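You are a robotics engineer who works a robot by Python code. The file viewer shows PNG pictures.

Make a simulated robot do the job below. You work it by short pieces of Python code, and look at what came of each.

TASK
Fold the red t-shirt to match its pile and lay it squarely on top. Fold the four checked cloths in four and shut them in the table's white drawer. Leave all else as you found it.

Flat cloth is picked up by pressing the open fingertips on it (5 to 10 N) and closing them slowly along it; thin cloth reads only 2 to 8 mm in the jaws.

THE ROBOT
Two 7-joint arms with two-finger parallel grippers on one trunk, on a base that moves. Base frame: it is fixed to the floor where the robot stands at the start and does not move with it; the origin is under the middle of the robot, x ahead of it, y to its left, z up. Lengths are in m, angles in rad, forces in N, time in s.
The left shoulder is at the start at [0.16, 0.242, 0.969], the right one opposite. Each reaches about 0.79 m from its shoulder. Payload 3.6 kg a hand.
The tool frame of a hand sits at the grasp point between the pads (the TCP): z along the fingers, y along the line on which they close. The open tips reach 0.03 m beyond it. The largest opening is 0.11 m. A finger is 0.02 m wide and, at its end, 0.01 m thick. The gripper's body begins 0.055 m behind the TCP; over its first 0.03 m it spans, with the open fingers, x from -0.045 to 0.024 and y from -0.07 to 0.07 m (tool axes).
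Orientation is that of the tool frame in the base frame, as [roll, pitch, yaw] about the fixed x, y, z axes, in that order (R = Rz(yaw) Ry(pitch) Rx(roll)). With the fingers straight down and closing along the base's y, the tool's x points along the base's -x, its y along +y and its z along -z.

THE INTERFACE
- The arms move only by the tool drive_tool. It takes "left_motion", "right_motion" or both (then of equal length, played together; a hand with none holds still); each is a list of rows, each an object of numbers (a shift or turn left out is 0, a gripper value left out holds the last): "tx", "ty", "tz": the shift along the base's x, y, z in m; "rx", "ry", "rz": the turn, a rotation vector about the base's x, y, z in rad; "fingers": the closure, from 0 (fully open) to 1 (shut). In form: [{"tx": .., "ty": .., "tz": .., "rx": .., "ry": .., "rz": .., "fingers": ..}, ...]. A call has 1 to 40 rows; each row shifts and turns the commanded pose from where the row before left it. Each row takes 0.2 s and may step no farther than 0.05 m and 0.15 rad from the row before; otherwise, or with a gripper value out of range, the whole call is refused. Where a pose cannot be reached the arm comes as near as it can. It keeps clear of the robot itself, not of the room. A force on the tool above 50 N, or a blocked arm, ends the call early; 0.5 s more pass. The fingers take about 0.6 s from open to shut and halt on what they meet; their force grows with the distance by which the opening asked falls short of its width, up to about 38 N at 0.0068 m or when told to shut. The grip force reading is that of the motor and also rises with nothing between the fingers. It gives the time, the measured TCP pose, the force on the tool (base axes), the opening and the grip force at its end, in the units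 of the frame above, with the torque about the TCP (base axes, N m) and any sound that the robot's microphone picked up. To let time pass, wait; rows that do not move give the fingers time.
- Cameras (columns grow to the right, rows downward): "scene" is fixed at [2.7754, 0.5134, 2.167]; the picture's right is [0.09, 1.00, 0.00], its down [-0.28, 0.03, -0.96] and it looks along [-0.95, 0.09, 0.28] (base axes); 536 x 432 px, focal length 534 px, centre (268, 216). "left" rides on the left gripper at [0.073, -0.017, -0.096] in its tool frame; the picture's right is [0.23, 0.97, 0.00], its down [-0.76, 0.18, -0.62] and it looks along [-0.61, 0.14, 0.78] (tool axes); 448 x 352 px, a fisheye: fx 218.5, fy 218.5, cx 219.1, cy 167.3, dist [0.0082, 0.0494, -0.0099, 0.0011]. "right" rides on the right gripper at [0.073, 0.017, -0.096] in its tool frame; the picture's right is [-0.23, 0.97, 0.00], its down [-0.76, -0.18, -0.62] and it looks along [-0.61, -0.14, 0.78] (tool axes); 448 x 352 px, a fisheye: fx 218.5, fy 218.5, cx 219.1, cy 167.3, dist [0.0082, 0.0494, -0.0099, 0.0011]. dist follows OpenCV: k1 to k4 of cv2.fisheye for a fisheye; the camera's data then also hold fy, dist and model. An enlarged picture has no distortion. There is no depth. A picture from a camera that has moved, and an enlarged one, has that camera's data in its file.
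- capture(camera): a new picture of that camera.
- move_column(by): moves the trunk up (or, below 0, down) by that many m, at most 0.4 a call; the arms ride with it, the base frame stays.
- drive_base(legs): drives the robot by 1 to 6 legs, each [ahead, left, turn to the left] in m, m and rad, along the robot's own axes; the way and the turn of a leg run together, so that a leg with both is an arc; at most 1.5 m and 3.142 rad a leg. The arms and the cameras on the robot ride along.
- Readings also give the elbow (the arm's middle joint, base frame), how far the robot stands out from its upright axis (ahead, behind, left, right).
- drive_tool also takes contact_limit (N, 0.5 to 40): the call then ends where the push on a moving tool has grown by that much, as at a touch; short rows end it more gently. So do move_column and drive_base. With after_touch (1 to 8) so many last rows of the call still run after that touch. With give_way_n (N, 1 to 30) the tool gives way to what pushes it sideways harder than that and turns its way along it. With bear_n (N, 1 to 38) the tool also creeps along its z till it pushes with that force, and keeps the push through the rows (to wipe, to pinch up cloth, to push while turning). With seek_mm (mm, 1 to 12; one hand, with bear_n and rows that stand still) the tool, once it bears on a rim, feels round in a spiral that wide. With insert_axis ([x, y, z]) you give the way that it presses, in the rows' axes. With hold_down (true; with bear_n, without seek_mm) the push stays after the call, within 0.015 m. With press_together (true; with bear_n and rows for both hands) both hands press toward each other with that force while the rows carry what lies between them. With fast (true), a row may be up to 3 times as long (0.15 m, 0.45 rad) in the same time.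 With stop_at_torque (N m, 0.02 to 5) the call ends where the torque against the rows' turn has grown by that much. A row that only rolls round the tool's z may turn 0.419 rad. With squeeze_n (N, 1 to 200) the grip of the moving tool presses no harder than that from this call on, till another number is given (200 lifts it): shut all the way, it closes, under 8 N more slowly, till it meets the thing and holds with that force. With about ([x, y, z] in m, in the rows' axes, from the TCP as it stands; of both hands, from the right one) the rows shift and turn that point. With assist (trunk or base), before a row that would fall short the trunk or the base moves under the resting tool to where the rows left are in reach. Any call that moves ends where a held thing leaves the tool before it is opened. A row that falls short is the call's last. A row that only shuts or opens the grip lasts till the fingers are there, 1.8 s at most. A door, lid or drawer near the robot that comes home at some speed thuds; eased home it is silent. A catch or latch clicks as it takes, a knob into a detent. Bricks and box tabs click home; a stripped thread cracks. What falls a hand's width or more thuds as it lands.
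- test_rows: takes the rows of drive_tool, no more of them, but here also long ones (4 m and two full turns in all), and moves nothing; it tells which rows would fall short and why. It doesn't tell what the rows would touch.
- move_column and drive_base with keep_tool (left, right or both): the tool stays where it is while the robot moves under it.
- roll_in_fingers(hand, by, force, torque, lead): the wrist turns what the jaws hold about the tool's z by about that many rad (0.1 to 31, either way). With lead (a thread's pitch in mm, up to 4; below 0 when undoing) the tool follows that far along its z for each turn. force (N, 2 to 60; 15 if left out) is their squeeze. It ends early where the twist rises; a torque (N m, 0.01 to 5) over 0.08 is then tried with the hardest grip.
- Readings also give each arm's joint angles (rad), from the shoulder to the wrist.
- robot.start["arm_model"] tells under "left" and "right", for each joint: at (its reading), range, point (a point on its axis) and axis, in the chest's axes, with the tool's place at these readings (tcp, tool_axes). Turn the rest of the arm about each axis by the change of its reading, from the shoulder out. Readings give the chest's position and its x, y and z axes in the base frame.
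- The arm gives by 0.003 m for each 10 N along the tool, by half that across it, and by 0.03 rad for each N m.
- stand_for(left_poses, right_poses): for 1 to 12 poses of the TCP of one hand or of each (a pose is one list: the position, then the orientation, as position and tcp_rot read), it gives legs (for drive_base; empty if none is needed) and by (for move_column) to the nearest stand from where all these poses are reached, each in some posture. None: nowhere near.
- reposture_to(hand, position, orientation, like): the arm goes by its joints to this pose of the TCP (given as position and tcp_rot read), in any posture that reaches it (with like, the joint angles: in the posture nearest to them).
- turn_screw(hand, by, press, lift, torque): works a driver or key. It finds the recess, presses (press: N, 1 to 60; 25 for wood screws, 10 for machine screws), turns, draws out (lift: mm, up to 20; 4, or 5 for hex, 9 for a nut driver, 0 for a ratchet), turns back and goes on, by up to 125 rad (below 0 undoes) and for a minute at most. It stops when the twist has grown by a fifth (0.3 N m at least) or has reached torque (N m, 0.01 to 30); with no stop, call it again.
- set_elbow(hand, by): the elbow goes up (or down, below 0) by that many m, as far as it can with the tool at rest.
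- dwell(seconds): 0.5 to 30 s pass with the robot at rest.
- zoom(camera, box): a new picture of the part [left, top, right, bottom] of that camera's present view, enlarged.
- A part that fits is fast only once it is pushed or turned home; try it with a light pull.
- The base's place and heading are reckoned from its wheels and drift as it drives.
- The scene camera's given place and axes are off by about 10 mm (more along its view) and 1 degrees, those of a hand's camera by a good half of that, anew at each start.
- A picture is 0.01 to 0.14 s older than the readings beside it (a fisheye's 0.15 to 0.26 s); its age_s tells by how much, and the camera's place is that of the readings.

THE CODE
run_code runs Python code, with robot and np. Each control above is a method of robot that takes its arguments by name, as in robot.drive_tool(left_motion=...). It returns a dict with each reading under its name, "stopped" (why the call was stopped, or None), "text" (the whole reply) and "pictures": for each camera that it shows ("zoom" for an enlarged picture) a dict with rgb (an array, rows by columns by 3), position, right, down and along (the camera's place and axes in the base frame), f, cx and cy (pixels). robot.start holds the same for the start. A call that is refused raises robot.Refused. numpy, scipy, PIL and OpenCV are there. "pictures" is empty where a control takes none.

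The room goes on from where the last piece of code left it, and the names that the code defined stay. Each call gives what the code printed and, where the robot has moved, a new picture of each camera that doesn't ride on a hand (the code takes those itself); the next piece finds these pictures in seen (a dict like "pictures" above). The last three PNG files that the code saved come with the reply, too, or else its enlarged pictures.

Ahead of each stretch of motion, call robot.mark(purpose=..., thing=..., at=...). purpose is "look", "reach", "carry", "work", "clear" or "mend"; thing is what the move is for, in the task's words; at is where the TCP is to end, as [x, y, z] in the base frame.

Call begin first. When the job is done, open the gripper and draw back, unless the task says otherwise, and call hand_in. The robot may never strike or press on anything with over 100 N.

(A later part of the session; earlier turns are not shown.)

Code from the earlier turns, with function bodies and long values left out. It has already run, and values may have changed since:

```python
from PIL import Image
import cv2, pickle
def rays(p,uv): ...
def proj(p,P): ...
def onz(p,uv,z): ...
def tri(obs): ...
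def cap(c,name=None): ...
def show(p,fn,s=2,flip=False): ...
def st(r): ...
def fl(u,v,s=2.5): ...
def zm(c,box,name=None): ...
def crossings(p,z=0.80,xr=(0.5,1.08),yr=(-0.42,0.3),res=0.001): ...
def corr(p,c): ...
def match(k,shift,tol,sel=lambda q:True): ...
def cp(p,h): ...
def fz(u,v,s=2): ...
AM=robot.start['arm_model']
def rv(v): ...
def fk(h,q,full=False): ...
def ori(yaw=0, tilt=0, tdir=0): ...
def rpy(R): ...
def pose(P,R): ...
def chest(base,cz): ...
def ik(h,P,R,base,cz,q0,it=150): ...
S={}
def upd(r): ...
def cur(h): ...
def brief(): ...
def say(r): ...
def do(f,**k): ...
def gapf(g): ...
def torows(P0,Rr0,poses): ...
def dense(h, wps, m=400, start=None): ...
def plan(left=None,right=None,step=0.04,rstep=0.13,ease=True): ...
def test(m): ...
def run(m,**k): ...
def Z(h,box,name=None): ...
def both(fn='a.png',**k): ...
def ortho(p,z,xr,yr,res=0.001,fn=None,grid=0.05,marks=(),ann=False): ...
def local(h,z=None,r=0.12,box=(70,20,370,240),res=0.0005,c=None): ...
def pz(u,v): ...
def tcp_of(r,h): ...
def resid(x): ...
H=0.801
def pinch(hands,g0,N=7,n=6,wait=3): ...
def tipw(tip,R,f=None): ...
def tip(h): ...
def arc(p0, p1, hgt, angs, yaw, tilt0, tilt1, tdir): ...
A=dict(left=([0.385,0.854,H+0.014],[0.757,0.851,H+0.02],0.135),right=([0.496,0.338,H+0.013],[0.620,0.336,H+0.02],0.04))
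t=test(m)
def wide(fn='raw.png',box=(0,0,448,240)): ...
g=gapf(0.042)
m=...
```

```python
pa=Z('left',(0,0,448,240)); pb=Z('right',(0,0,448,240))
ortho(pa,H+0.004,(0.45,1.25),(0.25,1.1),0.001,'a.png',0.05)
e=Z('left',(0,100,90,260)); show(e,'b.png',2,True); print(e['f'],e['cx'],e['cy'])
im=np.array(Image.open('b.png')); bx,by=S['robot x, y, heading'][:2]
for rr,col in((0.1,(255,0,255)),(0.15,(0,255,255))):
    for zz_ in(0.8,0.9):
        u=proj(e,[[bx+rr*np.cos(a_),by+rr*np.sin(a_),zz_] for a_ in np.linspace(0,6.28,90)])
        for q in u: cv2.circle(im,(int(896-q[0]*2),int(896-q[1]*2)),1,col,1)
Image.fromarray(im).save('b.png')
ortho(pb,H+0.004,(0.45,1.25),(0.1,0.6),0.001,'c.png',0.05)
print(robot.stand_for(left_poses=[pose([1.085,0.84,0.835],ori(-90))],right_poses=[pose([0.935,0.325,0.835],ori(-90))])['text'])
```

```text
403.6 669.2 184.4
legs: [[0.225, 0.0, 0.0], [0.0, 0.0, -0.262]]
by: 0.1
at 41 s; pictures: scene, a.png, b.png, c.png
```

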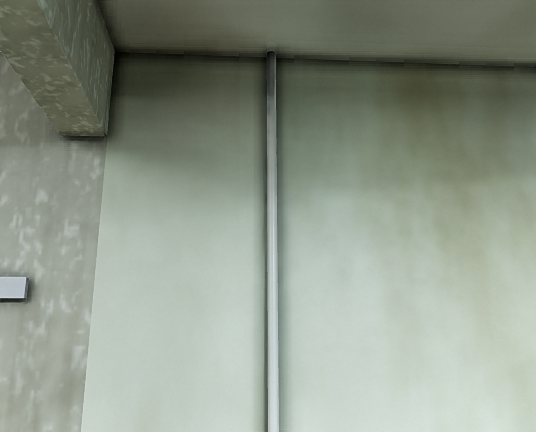

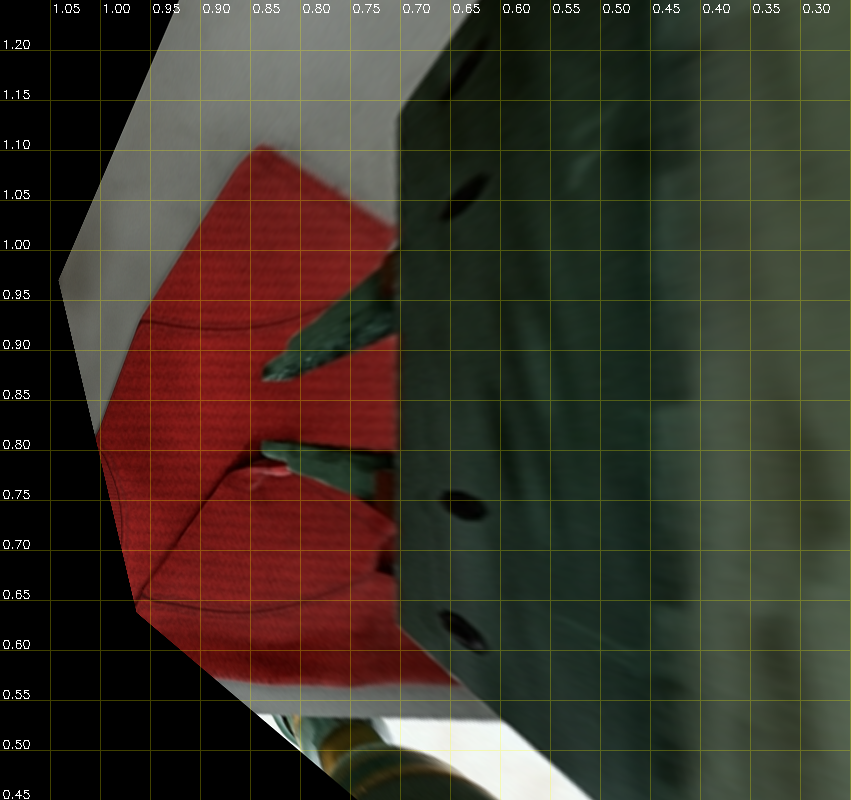

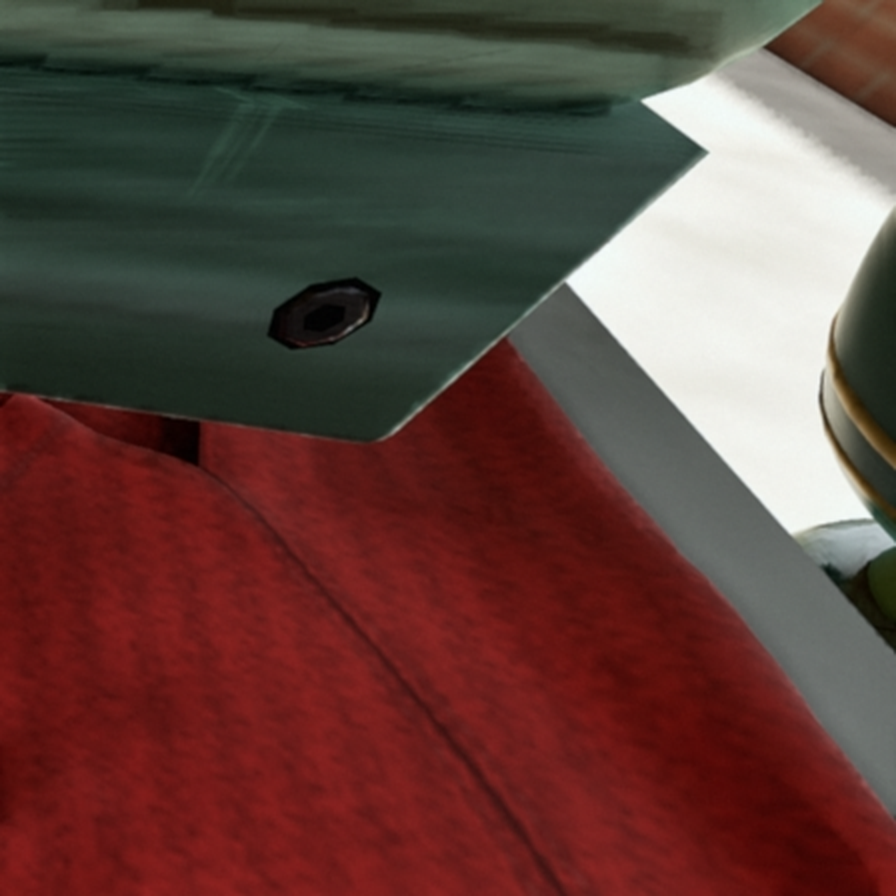

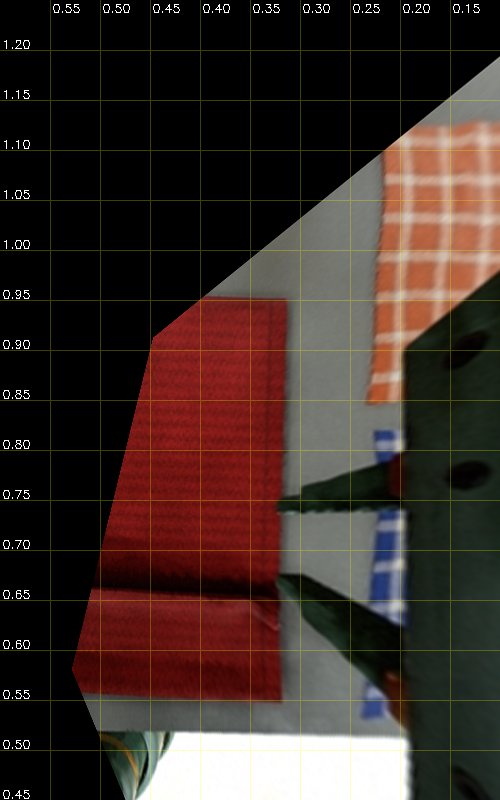

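```python
def repose(p,P,R):
    P0,Rr=p['tcp']; T=R@Rr.T; q=dict(p)
    for k in('right','down','along'): q[k]=T@p[k]
    q['position']=np.array(P)+T@(p['position']-P0); return q
for nm,p,P,R,pts,sc in(('L top',pa,[0.5762,0.8547,0.9824],ori(-90,15,180),[(482,400),(490,375),(500,445),(520,463)],800),('R top',pb,[0.5668,0.3395,0.8865],ori(-90,15,180),[(609,575),(612,610),(635,530),(700,478),(790,438)],800),
    ('L end',pa,[0.7713,0.8509,0.8469],ori(-90,30,180),[(508,385),(520,355),(530,440)],750),('R end',pb,[0.634,0.3361,0.8472],ori(-90,30,180),[(552,530),(570,485),(640,435),(740,403)],750)):
    q=repose(p,P,R)
    for u,v in pts:
        d=rays(q,(448-u*448/sc,448-v*448/sc))[0]; o=q['position']; a_=np.array([0.2124,0.602])
        t=((a_-o[:2])@d[:2])/(d[:2]@d[:2]); X=o+t*d
        print(nm,(u,v),(X-np.r_[a_,0]).round(3),round(np.linalg.norm(X[:2]-a_),3))
def chest(base,cz):
    th=np.interp(cz,[0.886,0.976,1.1013,1.3255],[0.54,0.4037,0.243,0.0526])
    Rb=rv([0,0,base[2]]); return np.array([base[0],base[1],0])+Rb@np.array([0.36*np.sin(th),0,cz]),Rb@rv([0,th,0])
def qn(h): return S[h+'_joint angles']
for base in((0.32,0.62,-0.3),(0.33,0.62,-0.35),(0.30,0.62,-0.35)):
  for cz in(1.1,1.03):
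    o=[]
    for h,P in(('left',[1.07,0.84,0.833]),('right',[0.925,0.327,0.833])):
        q,e,el=ik(h,P,ori(-90),base,cz,qn(h)); o.append((round(e,3),q.round(2)))
    print(base,cz,o)
```

```text
L top (482, 400) [ 0.112 -0.074  0.695] 0.135
L top (490, 375) [ 0.145 -0.082  0.782] 0.167
L top (500, 445) [-0.001  0.001  0.61 ] 0.001
L top (520, 463) [-0.037  0.057  0.638] 0.068
R top (609, 575) [-0.022 -0.086  0.669] 0.089
R top (612, 610) [-0.016 -0.046  0.642] 0.049
R top (635, 530) [-0.019 -0.138  0.749] 0.139
R top (700, 478) [-0.007 -0.178  0.853] 0.178
R top (790, 438) [-0.002 -0.191  0.924] 0.191
L end (508, 385) [ 0.075 -0.094  0.706] 0.12
L end (520, 355) [ 0.13  -0.133  0.783] 0.186
L end (530, 440) [-0.02   0.044  0.678] 0.049
R end (552, 530) [-0.019 -0.099  0.706] 0.101
R end (570, 485) [-0.013 -0.158  0.782] 0.159
R end (640, 435) [ 0.    -0.199  0.906] 0.199
R end (740, 403) [ 0.001 -0.201  0.994] 0.201
(0.32, 0.62, -0.3) 1.1 [(np.float64(0.0), array([ 1.6 ,  0.67, -1.34,  0.72,  1.96, -1.82, -0.66])), (np.float64(0.0), array([ 1.68,  0.11, -1.54,  0.74, -2.22,  1.78, -1.79]))]
(0.32, 0.62, -0.3) 1.03 [(np.float64(0.0), array([ 1.79,  0.85, -1.36,  1.05,  2.11, -2.02, -0.41])), (np.float64(0.0), array([ 1.88,  0.25, -1.52,  1.07, -2.25,  1.95, -1.69]))]
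(0.33, 0.62, -0.35) 1.1 [(np.float64(0.0), array([ 1.57,  0.84, -1.35,  0.93,  1.99, -1.82, -0.57])), (np.float64(0.0), array([ 1.68,  0.04, -1.55,  0.7 , -2.22,  1.78, -1.81]))]
(0.33, 0.62, -0.35) 1.03 [(np.float64(0.0), array([ 1.78,  0.98, -1.36,  1.19,  2.14, -2.02, -0.36])), (np.float64(0.0), array([ 1.88,  0.18, -1.53,  1.04, -2.24,  1.94, -1.7 ]))]
(0.3, 0.62, -0.35) 1.1 [(np.float64(0.0), array([ 1.61,  0.66, -1.33,  0.56,  1.95, -1.81, -0.76])), (np.float64(0.009), array([ 1.69, -0.21, -1.54,  0.19, -2.19,  1.74, -2.05]))]
(0.3, 0.62, -0.35) 1.03 [(np.float64(0.0), array([ 1.79,  0.87, -1.34,  0.95,  2.1 , -2.02, -0.48])), (np.float64(0.0), array([ 1.89,  0.04, -1.54,  0.75, -2.22,  1.93, -1.84]))]
at 41 s; pictures: none, as the robot has not moved
```

```python
def leg_to(x,y,th):
    bx,by,bt=S['robot x, y, heading']; dt=th-bt; a_=bt+dt/2; k=1 if abs(dt)<1e-3 else (dt/2)/np.sin(dt/2)
    d=np.array([x-bx,y-by]); return [float(k*(np.cos(a_)*d[0]+np.sin(a_)*d[1])),float(k*(-np.sin(a_)*d[0]+np.cos(a_)*d[1])),float(dt)]
robot.mark(purpose='reach',thing='red t-shirt: far sleeve tip and hem corner',at=[1.071,0.838,0.835])
do('drive_base',legs=[leg_to(0.315,0.62,-0.3)]); brief()
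m=plan(left=[tipw([1.068,0.838,H+0.035],ori(-90))],right=[tipw([0.925,0.33,H+0.035],ori(-90))])
t=test(m)
if 'every row' in t['text']:
    run(m); brief(); both(z=H+0.002); wide()
```

```text
left [0.9871 0.6614 0.8816] z [ 0. -0. -1.] yaw -108.2 F [-0.1, -0.1, 0.1] gap 0.0416 grip 0.1 q [ 1.68  0.6  -1.43  1.25  2.09 -1.96 -0.3 ] el [0.8  0.88 1.07]
right [0.7122 0.21   0.8815] z [-0.  0. -1.] yaw -108.3 F [-0.2, 0.3, -0.1] gap 0.0418 grip 0.1 q [ 1.67  0.96 -1.47  1.9  -2.27  1.92 -1.26] el [0.46 0.07 1.07]
t 43.0 base [0.317, 0.6214, -0.307] chest [0.3987, 0.5926, 1.1007] stopped None
8 rows: every row is in reach
left joints allow a turn about the tool's z of: [2.443, -3.665] | right joints allow a turn about the tool's z of: [4.887, -1.222]
left [1.0687 0.8369 0.8658] z [-0.  0. -1.] yaw -90.1 F [-0.1, -0.4, 0.0] gap 0.0416 grip 0.1 q [ 1.64  0.7  -1.33  0.76  2.   -1.92 -0.6 ] el [0.79 0.91 1.06]
right [0.9251 0.3297 0.8656] z [-0.  0. -1.] yaw -90.0 F [-0.1, 0.2, -0.3] gap 0.0418 grip 0.1 q [ 1.74  0.08 -1.57  0.7  -2.18  1.83 -1.83] el [0.64 0.27 1.07]
t 45.9 base [0.3168, 0.6214, -0.305] chest [0.3994, 0.5926, 1.1006] stopped None
at 46 s; pictures: scene, a.png, raw.png
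```

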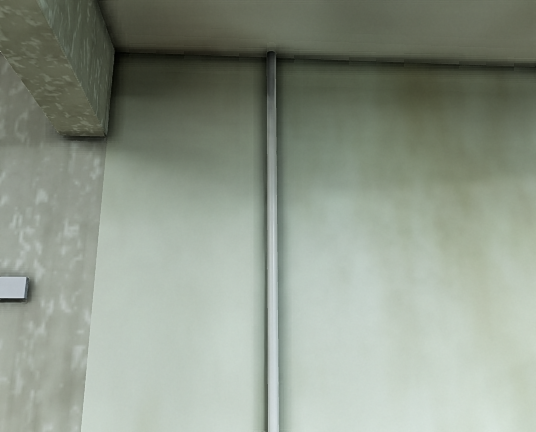

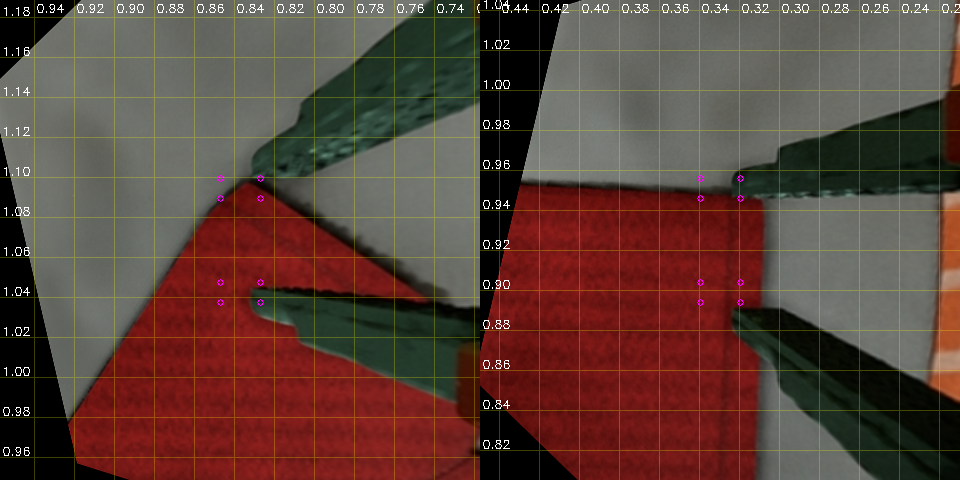

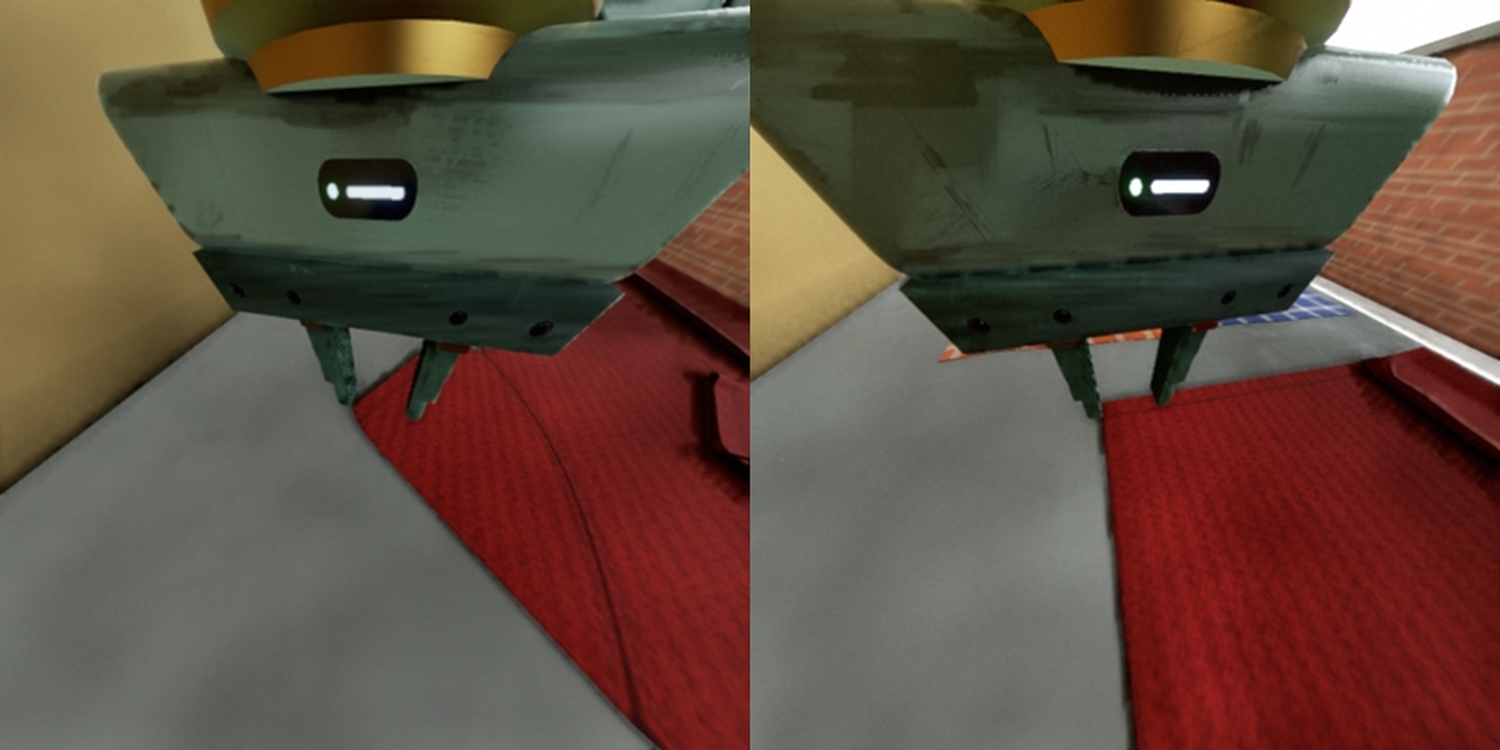

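```python
def pinch(dirs,N=7,n=9,wait=3,keep=1.0):
    # dirs: hand -> unit xy direction toward the finger that is to stay put (or None)
    mo={}
    for h,d in dirs.items():
        g0=S[h+'_finger_gap']; rows=[{} for _ in range(wait)]
        d=np.zeros(2) if d is None else np.array(d,float)*keep*(g0-0.004)/2/n
        for i in range(n): rows.append({'tx':float(d[0]),'ty':float(d[1]),'fingers':gapf(g0*(1-(i+1)/n))})
        rows+=[{'fingers':1.0},{'fingers':1.0}]
        mo[h+'_motion']=rows
    return do('drive_tool',**mo,bear_n=N)
run(plan(left=[tipw([1.063,0.833,H+0.006],ori(-90))],right=[tipw([0.920,0.322,H+0.007],ori(-90))],step=0.02))
pinch({'left':(-1,0),'right':(-1,0)}); brief()
both(z=H+0.002);
```

```text
left joints allow a turn about the tool's z of: [2.443, -3.665] | right joints allow a turn about the tool's z of: [4.887, -1.222]
left joints allow a turn about the tool's z of: [2.443, -3.665] | right joints allow a turn about the tool's z of: [4.887, -1.396]
left [1.0448 0.8328 0.8346] z [ 0.01  0.   -1.  ] yaw -89.9 F [1.7, -0.4, 6.9] gap 0.0038 grip 11.5 q [ 1.56  0.79 -1.33  0.97  1.97 -1.84 -0.52] el [0.78 0.94 1.04]
right [0.9006 0.3219 0.8369] z [ 0.01 -0.   -1.  ] yaw -89.7 F [1.4, 0.9, 6.7] gap 0.0038 grip 38.0 q [ 1.68  0.2  -1.57  0.94 -2.21  1.77 -1.7 ] el [0.63 0.23 1.06]
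t 50.0 base [0.3168, 0.6214, -0.305] chest [0.3983, 0.5927, 1.1007] stopped None
at 50 s; pictures: scene, a.png, raw.png
```

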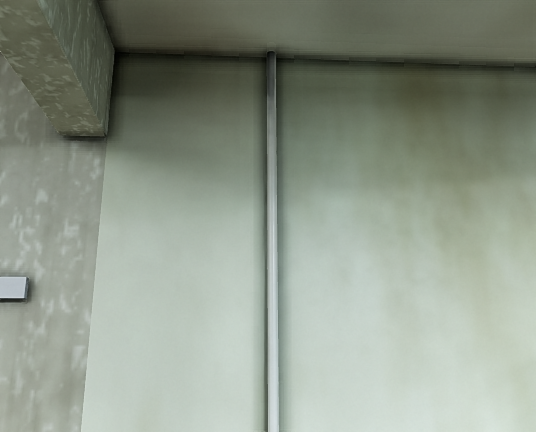

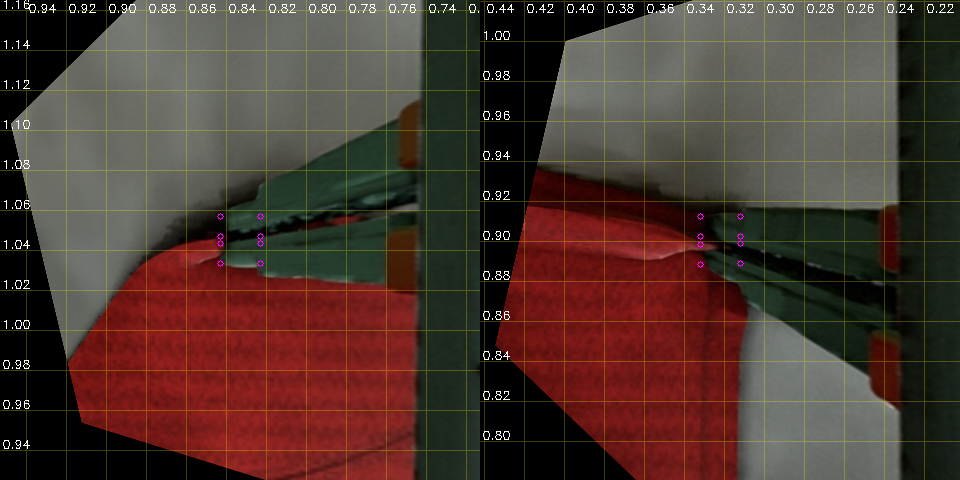

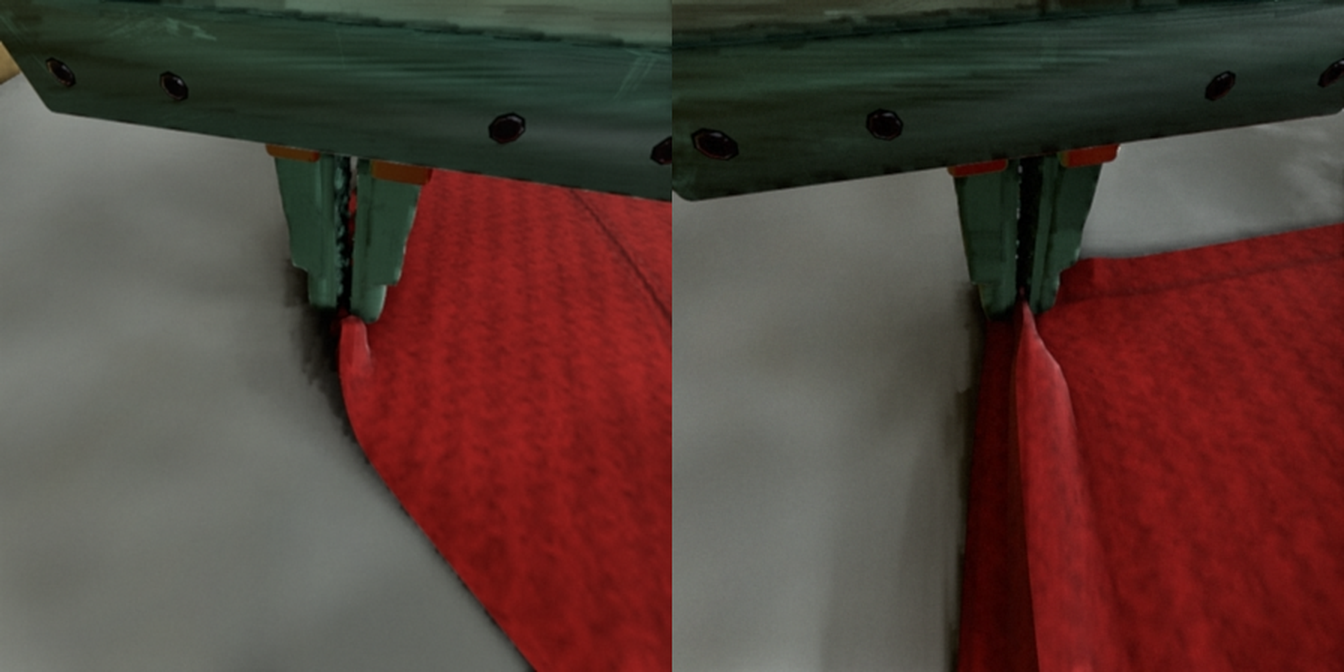

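```python
def ikpath(h,wps,base,cz,q0):
    q=np.array(q0); out=[]
    for P,R,_ in wps:
        q,e,el=ik(h,P,R,base,cz,q); out.append((e,q.copy(),el))
    return out
def margin(h,q):
    rg=np.array(AM[h]['range']); return np.minimum(q-rg[:,0],rg[:,1]-q).min()
A=dict(left=([1.043,0.833,H+0.004],[0.659,0.838,H+0.028],0.15),right=([0.899,0.322,H+0.006],[0.772,0.325,H+0.02],0.043))
W={h:arc(*A[h],(100,140,180),-90,0,25,0) for h in A}
W['left']+=[tipw([0.62,0.83,H+0.06],ori(-100)),tipw([0.75,0.55,H+0.08],ori(-140)),tipw([0.80,0.345,H],ori(-180))]
W['right']+=[tipw([0.70,0.33,H+0.05],ori(-110)),tipw([0.62,0.33,H+0.05],ori(-150)),tipw([0.58,0.345,H],ori(-180))]
for base in [(x,y,t_) for x in(0.15,0.2,0.25) for y in(0.45,0.52,0.6) for t_ in(-0.15,-0.35,-0.55)]:
    o={h:ikpath(h,W[h],base,1.1,qn(h)) for h in W}
    e=max(max(v[0] for v in o[h]) for h in o)
    if e<0.002: print(base,{h:[round(margin(h,v[1]),2) for v in o[h]] for h in o})
```

```text
(0.2, 0.45, -0.15) {'left': [np.float64(0.74), np.float64(0.35), np.float64(0.17), np.float64(0.3), np.float64(0.64), np.float64(0.3)], 'right': [np.float64(0.49), np.float64(0.36), np.float64(0.21), np.float64(0.52), np.float64(0.35), np.float64(0.12)]}
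(0.2, 0.45, -0.35) {'left': [np.float64(0.71), np.float64(0.29), np.float64(0.13), np.float64(0.23), np.float64(0.53), np.float64(0.7)], 'right': [np.float64(0.21), np.float64(0.39), np.float64(0.27), np.float64(0.41), np.float64(0.37), np.float64(0.15)]}
(0.25, 0.45, -0.15) {'left': [np.float64(0.7), np.float64(0.19), np.float64(0.03), np.float64(0.13), np.float64(0.54), np.float64(0.39)], 'right': [np.float64(0.44), np.float64(0.3), np.float64(0.14), np.float64(0.48), np.float64(0.31), np.float64(0.06)]}
(0.25, 0.45, -0.35) {'left': [np.float64(0.6), np.float64(0.15), np.float64(0.02), np.float64(0.09), np.float64(0.34), np.float64(0.73)], 'right': [np.float64(0.38), np.float64(0.35), np.float64(0.2), np.float64(0.5), np.float64(0.32), np.float64(0.08)]}
at 50 s; pictures: none, as the robot has not moved
```

```python
robot.mark(purpose='work',thing='red t-shirt: fold the far side in',at=[0.646,0.838,0.856])
m=plan(**{h:arc(*A[h],(20,45,70,100),-90,0,25,0) for h in A},step=0.03)
for k in m: m[k][0]['fingers']=1.0
t=test(m)
if 'every row' in t['text']:
    run(m); brief()
    do('drive_base',legs=[leg_to(0.19,0.46,-0.3)],keep_tool='both'); brief()
    pa,pb=wide()
    ortho(pa,H+0.004,(0.45,1.1),(0.25,1.15),0.001,'a.png',0.05)
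    ortho(pb,H+0.004,(0.45,1.1),(0.1,0.6),0.001,'b.png',0.05)
```

```text
12 rows: every row is in reach
left joints allow a turn about the tool's z of: [3.316, -2.618] | right joints allow a turn about the tool's z of: [4.538, -1.92]
left [0.8097 0.8365 0.9928] z [ 0.23 -0.   -0.97] yaw -89.9 F [0.6, -0.5, -0.5] gap 0.0038 grip 11.3 q [ 1.86  1.46 -1.29  2.35  2.31 -2.12  0.34] el [0.64 1.09 1.11]
right [0.8174 0.3234 0.8823] z [ 0.23 -0.   -0.97] yaw -90.2 F [0.4, 0.1, -0.4] gap 0.0038 grip 38.2 q [ 1.7   0.59 -1.51  1.74 -2.36  1.71 -1.24] el [0.56 0.13 1.07]
t 53.0 base [0.3168, 0.6214, -0.305] chest [0.3992, 0.5929, 1.1005] stopped None
left [0.8104 0.8347 0.9928] z [ 0.23 -0.01 -0.97] yaw -90.3 F [0.0, -0.6, -0.7] gap 0.0038 grip 11.8 q [ 1.74  1.49 -1.24  1.66  2.14 -1.99 -0.47] el [0.5  0.94 1.1 ]
right [0.8163 0.3221 0.8826] z [ 0.24 -0.   -0.97] yaw -90.5 F [0.2, 0.3, -0.4] gap 0.0038 grip 37.7 q [ 1.72 -0.12 -1.5   0.86 -2.34  1.66 -1.38] el [0.53 0.17 1.07]
t 58.1 base [0.1913, 0.4608, -0.305] chest [0.2711, 0.4323, 1.1007] stopped None
at 58 s; pictures: scene, raw.png, a.png, b.png
```

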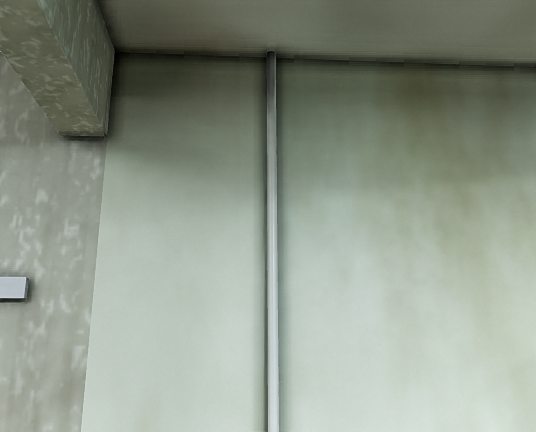

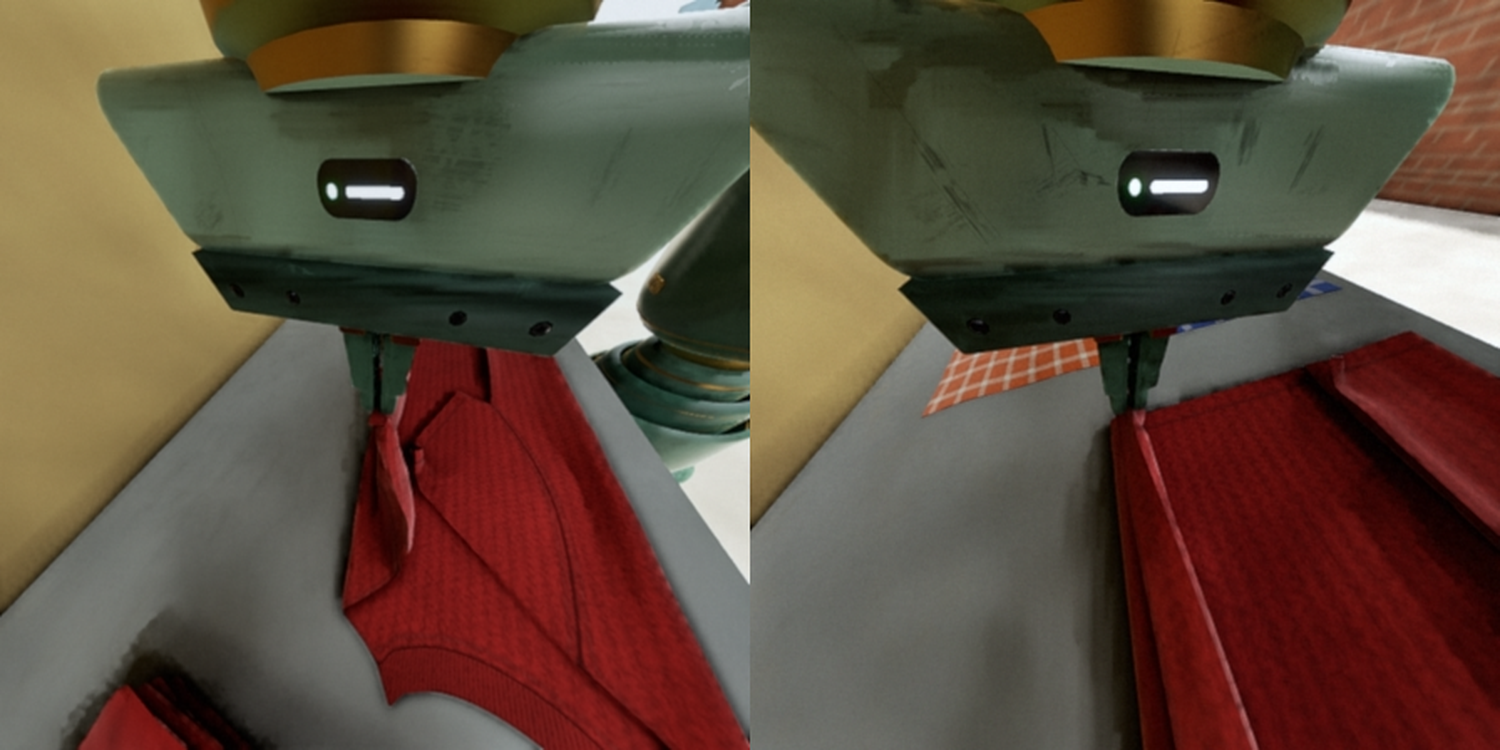

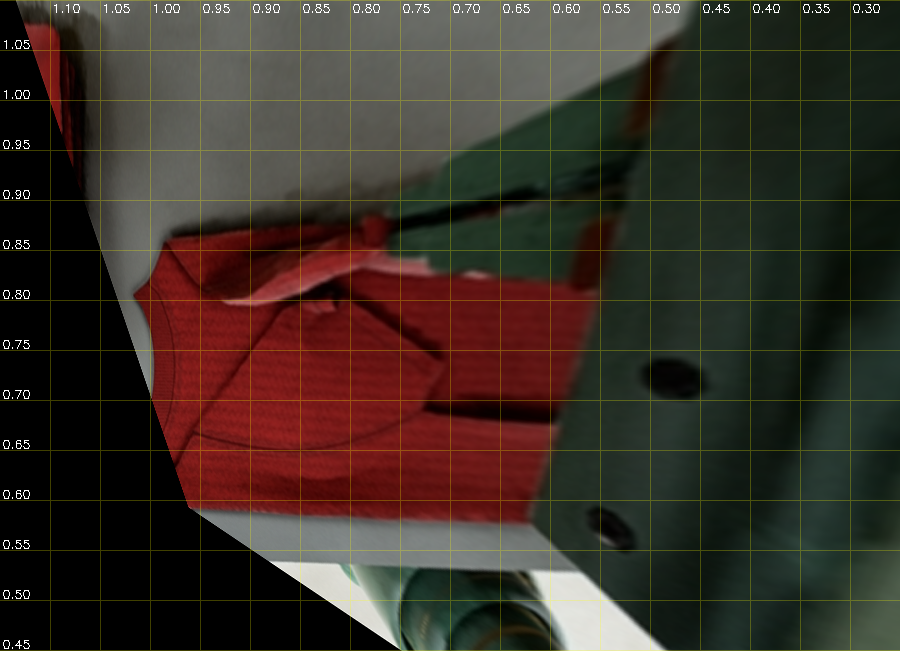

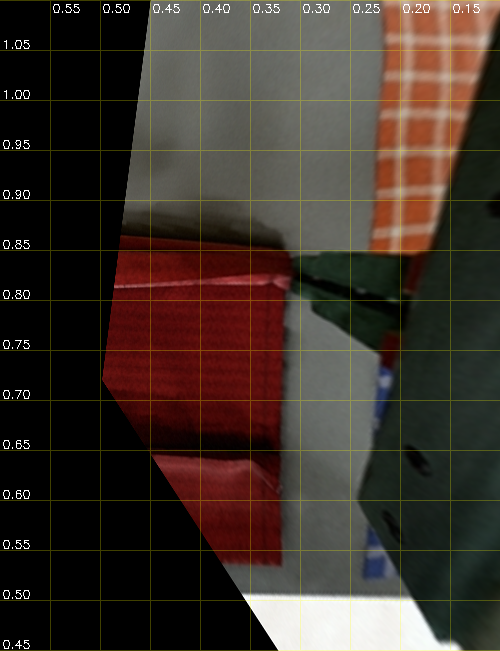

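```python
A['left']=(A['left'][0],[0.665,0.838,H+0.028],0.15)
m=plan(**{h:arc(*A[h],(120,140,160,180),-90,0,25,0) for h in A},step=0.03)
t=test(m)
if 'every row' in t['text']:
    run(m); brief()
    pa,pb=wide()
    ortho(pa,H+0.012,(0.45,1.0),(0.5,1.1),0.001,'a.png',0.05)
    ortho(pb,H+0.012,(0.45,1.0),(0.1,0.6),0.001,'b.png',0.05)
```

```text
9 rows: every row is in reach
left joints allow a turn about the tool's z of: [2.443, -3.491] | right joints allow a turn about the tool's z of: [4.014, -2.443]
left [0.6518 0.8384 0.8556] z [ 0.42 -0.   -0.91] yaw -89.9 F [1.0, -1.0, -0.6] gap 0.0038 grip 11.2 q [ 1.76  2.1  -1.81  2.35  1.43 -1.17 -0.56] el [0.32 0.97 1.1 ]
right [0.759  0.3256 0.8488] z [ 0.42  0.   -0.91] yaw -90.3 F [-0.2, 0.2, 0.0] gap 0.0038 grip 37.8 q [ 1.66  0.13 -1.61  1.46 -2.55  1.53 -0.91] el [0.51 0.09 1.05]
t 61.8 base [0.1914, 0.4608, -0.305] chest [0.2713, 0.4322, 1.0996] stopped None
at 62 s; pictures: scene, raw.png, a.png, b.png
```

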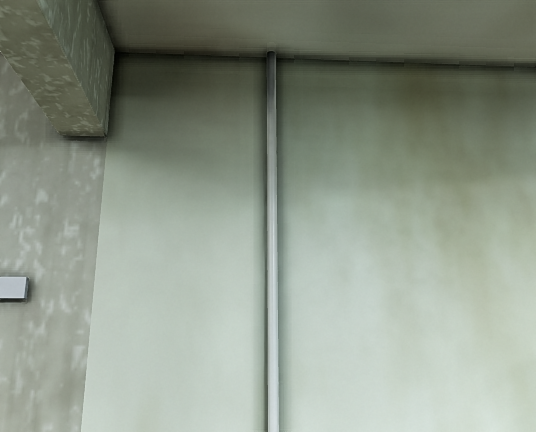

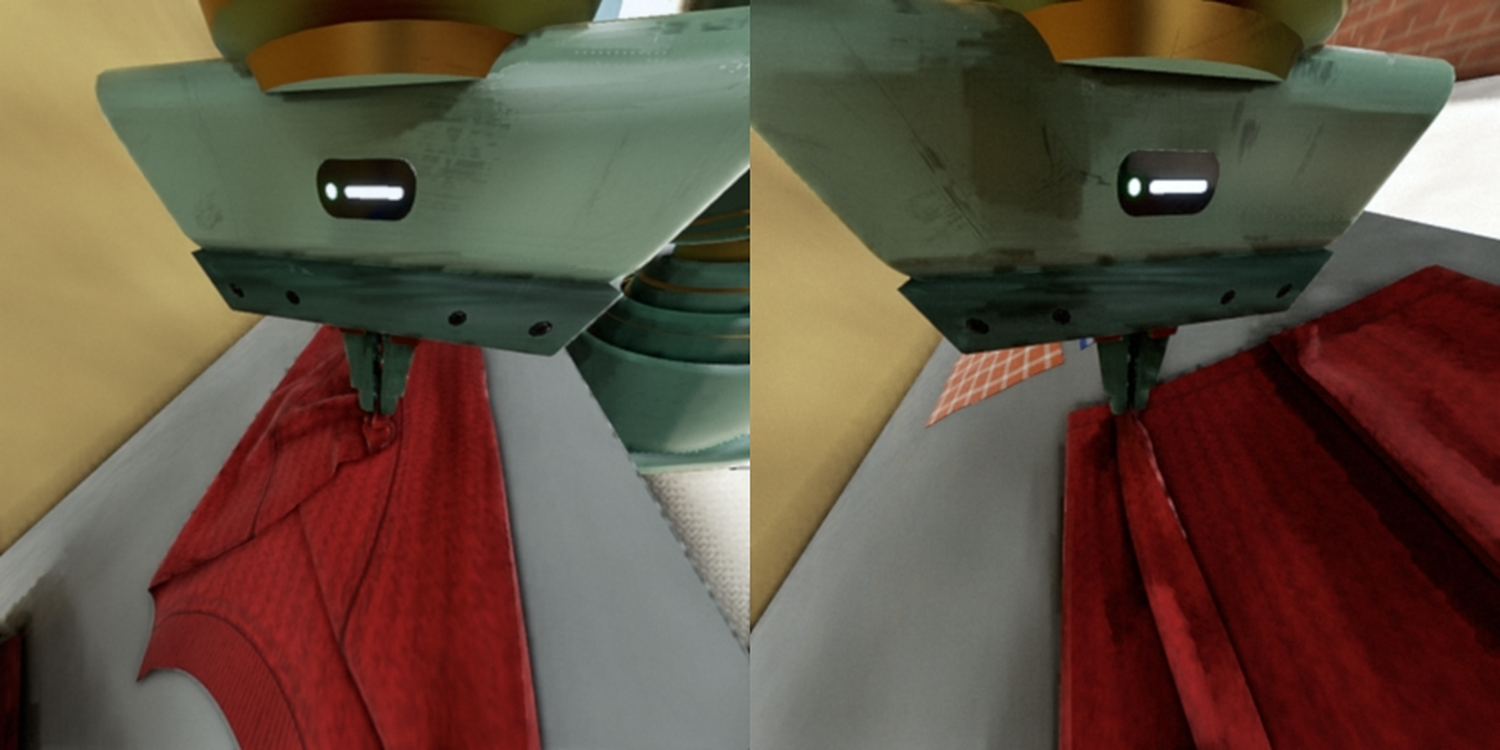

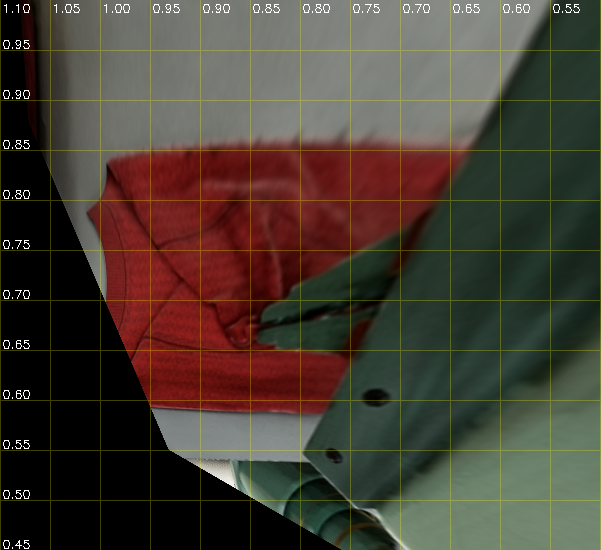

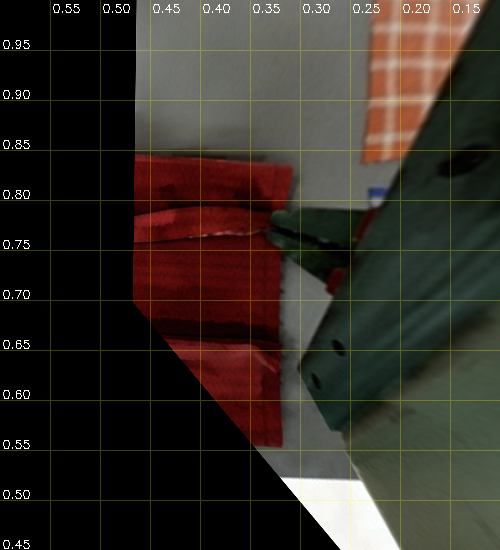

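```python
robot.mark(purpose='clear',thing='red t-shirt',at=[0.60,0.838,0.89])
g=gapf(0.042)
m=plan(left=[tipw([0.660,0.838,H+0.031],ori(-90,20,0),gapf(0.025)),tipw([0.625,0.838,H+0.030],ori(-90,5,0),g),tipw([0.60,0.835,H+0.07],ori(-92),g)],
       right=[tipw([0.767,0.325,H+0.024],ori(-90,20,0),gapf(0.025)),tipw([0.727,0.325,H+0.022],ori(-90,8,0),g),tipw([0.69,0.325,H+0.06],ori(-92),g)],step=0.015)
t=test(m)
if 'every row' in t['text']:
    run(m); brief()
    pa,pb=wide()
    ortho(pa,H+0.008,(0.45,1.0),(0.5,1.1),0.001,'a.png',0.05)
    ortho(pb,H+0.008,(0.45,1.0),(0.1,0.6),0.001,'b.png',0.05)
```

```text
8 rows: every row is in reach
left joints allow a turn about the tool's z of: [3.142, -4.363] | right joints allow a turn about the tool's z of: [4.363, -1.92]
left [0.6006 0.835  0.901 ] z [ 0.  0. -1.] yaw -91.8 F [0.1, -0.2, -0.4] gap 0.0418 grip 0.1 q [ 1.57  2.03 -1.44  2.31  2.13 -1.74 -0.48] el [0.35 0.97 1.13]
right [0.6907 0.3245 0.8906] z [ 0. -0. -1.] yaw -91.8 F [-0.1, 0.5, -0.4] gap 0.0418 grip 0.1 q [ 1.79  0.11 -1.6   1.43 -2.18  1.87 -1.12] el [0.51 0.1  1.09]
t 64.6 base [0.1914, 0.4608, -0.305] chest [0.2707, 0.4322, 1.1015] stopped None
at 65 s; pictures: scene, raw.png, a.png, b.png
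```

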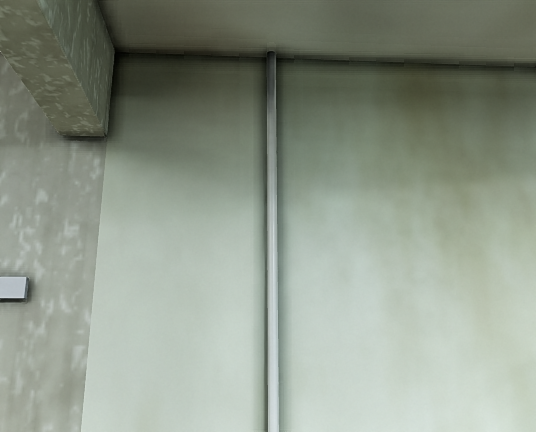

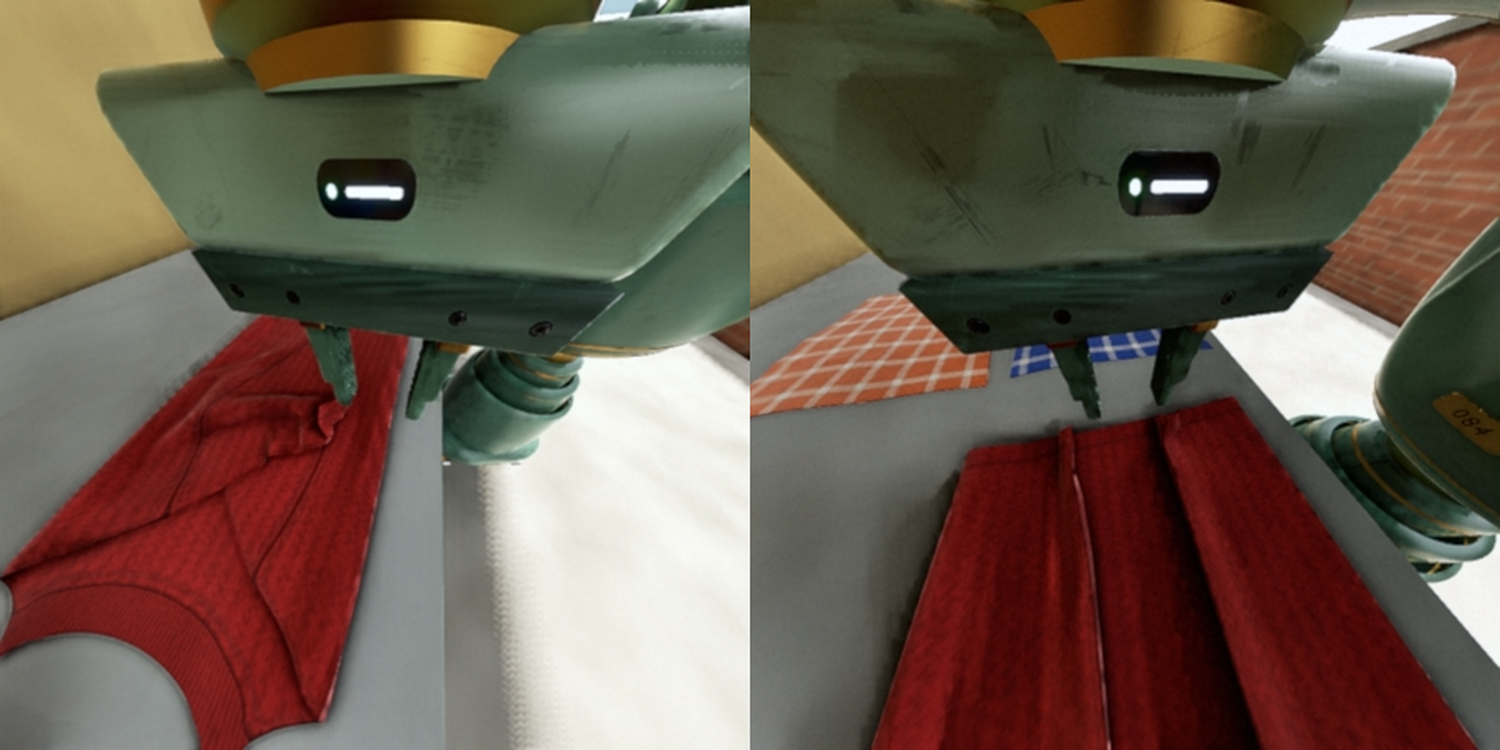

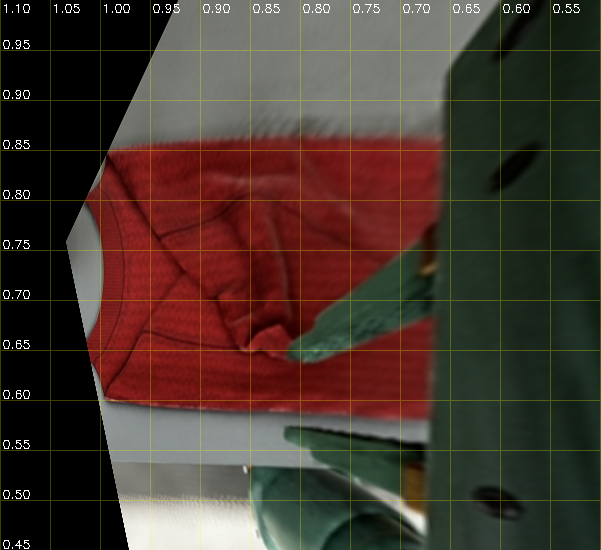

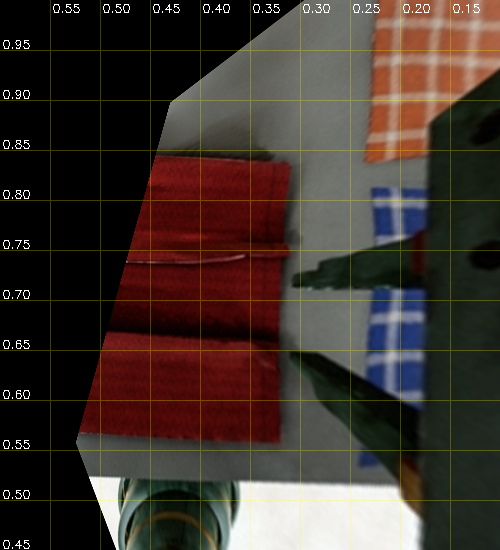

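```python
robot.mark(purpose='reach',thing='red t-shirt: hem corners of the strip',at=[0.808,0.335,0.838])
g=gapf(0.038)
m=plan(left=[tipw([0.72,0.62,H+0.09],ori(-125),g),tipw([0.812,0.42,H+0.07],ori(-170),g),tipw([0.808,0.336,H+0.04],ori(-182),g)],
       right=[tipw([0.63,0.30,H+0.07],ori(-130),g),tipw([0.585,0.32,H+0.06],ori(-172),g),tipw([0.588,0.345,H+0.04],ori(-182),g)],step=0.045)
t=test(m)
if 'every row' in t['text']:
    run(m); brief(); both(z=H+0.006); wide()
```

```text
15 rows: every row is in reach
left joints allow a turn about the tool's z of: [1.745, -4.538] | right joints allow a turn about the tool's z of: [2.618, -4.014]
left [0.8074 0.3357 0.8706] z [-0.  0. -1.] yaw 177.8 F [-0.4, -0.5, -0.2] gap 0.0387 grip 0.0 q [ 1.55  0.14 -1.18  1.04  1.92 -2.15 -1.31] el [0.66 0.58 1.03]
right [0.5874 0.3452 0.8711] z [-0.  0. -1.] yaw 178.2 F [0.1, -0.3, -0.4] gap 0.0387 grip 0.0 q [ 1.57  0.2  -1.45  1.88 -2.5   2.12  0.65] el [0.5  0.07 1.03]
t 68.2 base [0.1913, 0.4608, -0.305] chest [0.271, 0.4319, 1.101] stopped None
at 68 s; pictures: scene, a.png, raw.png
```

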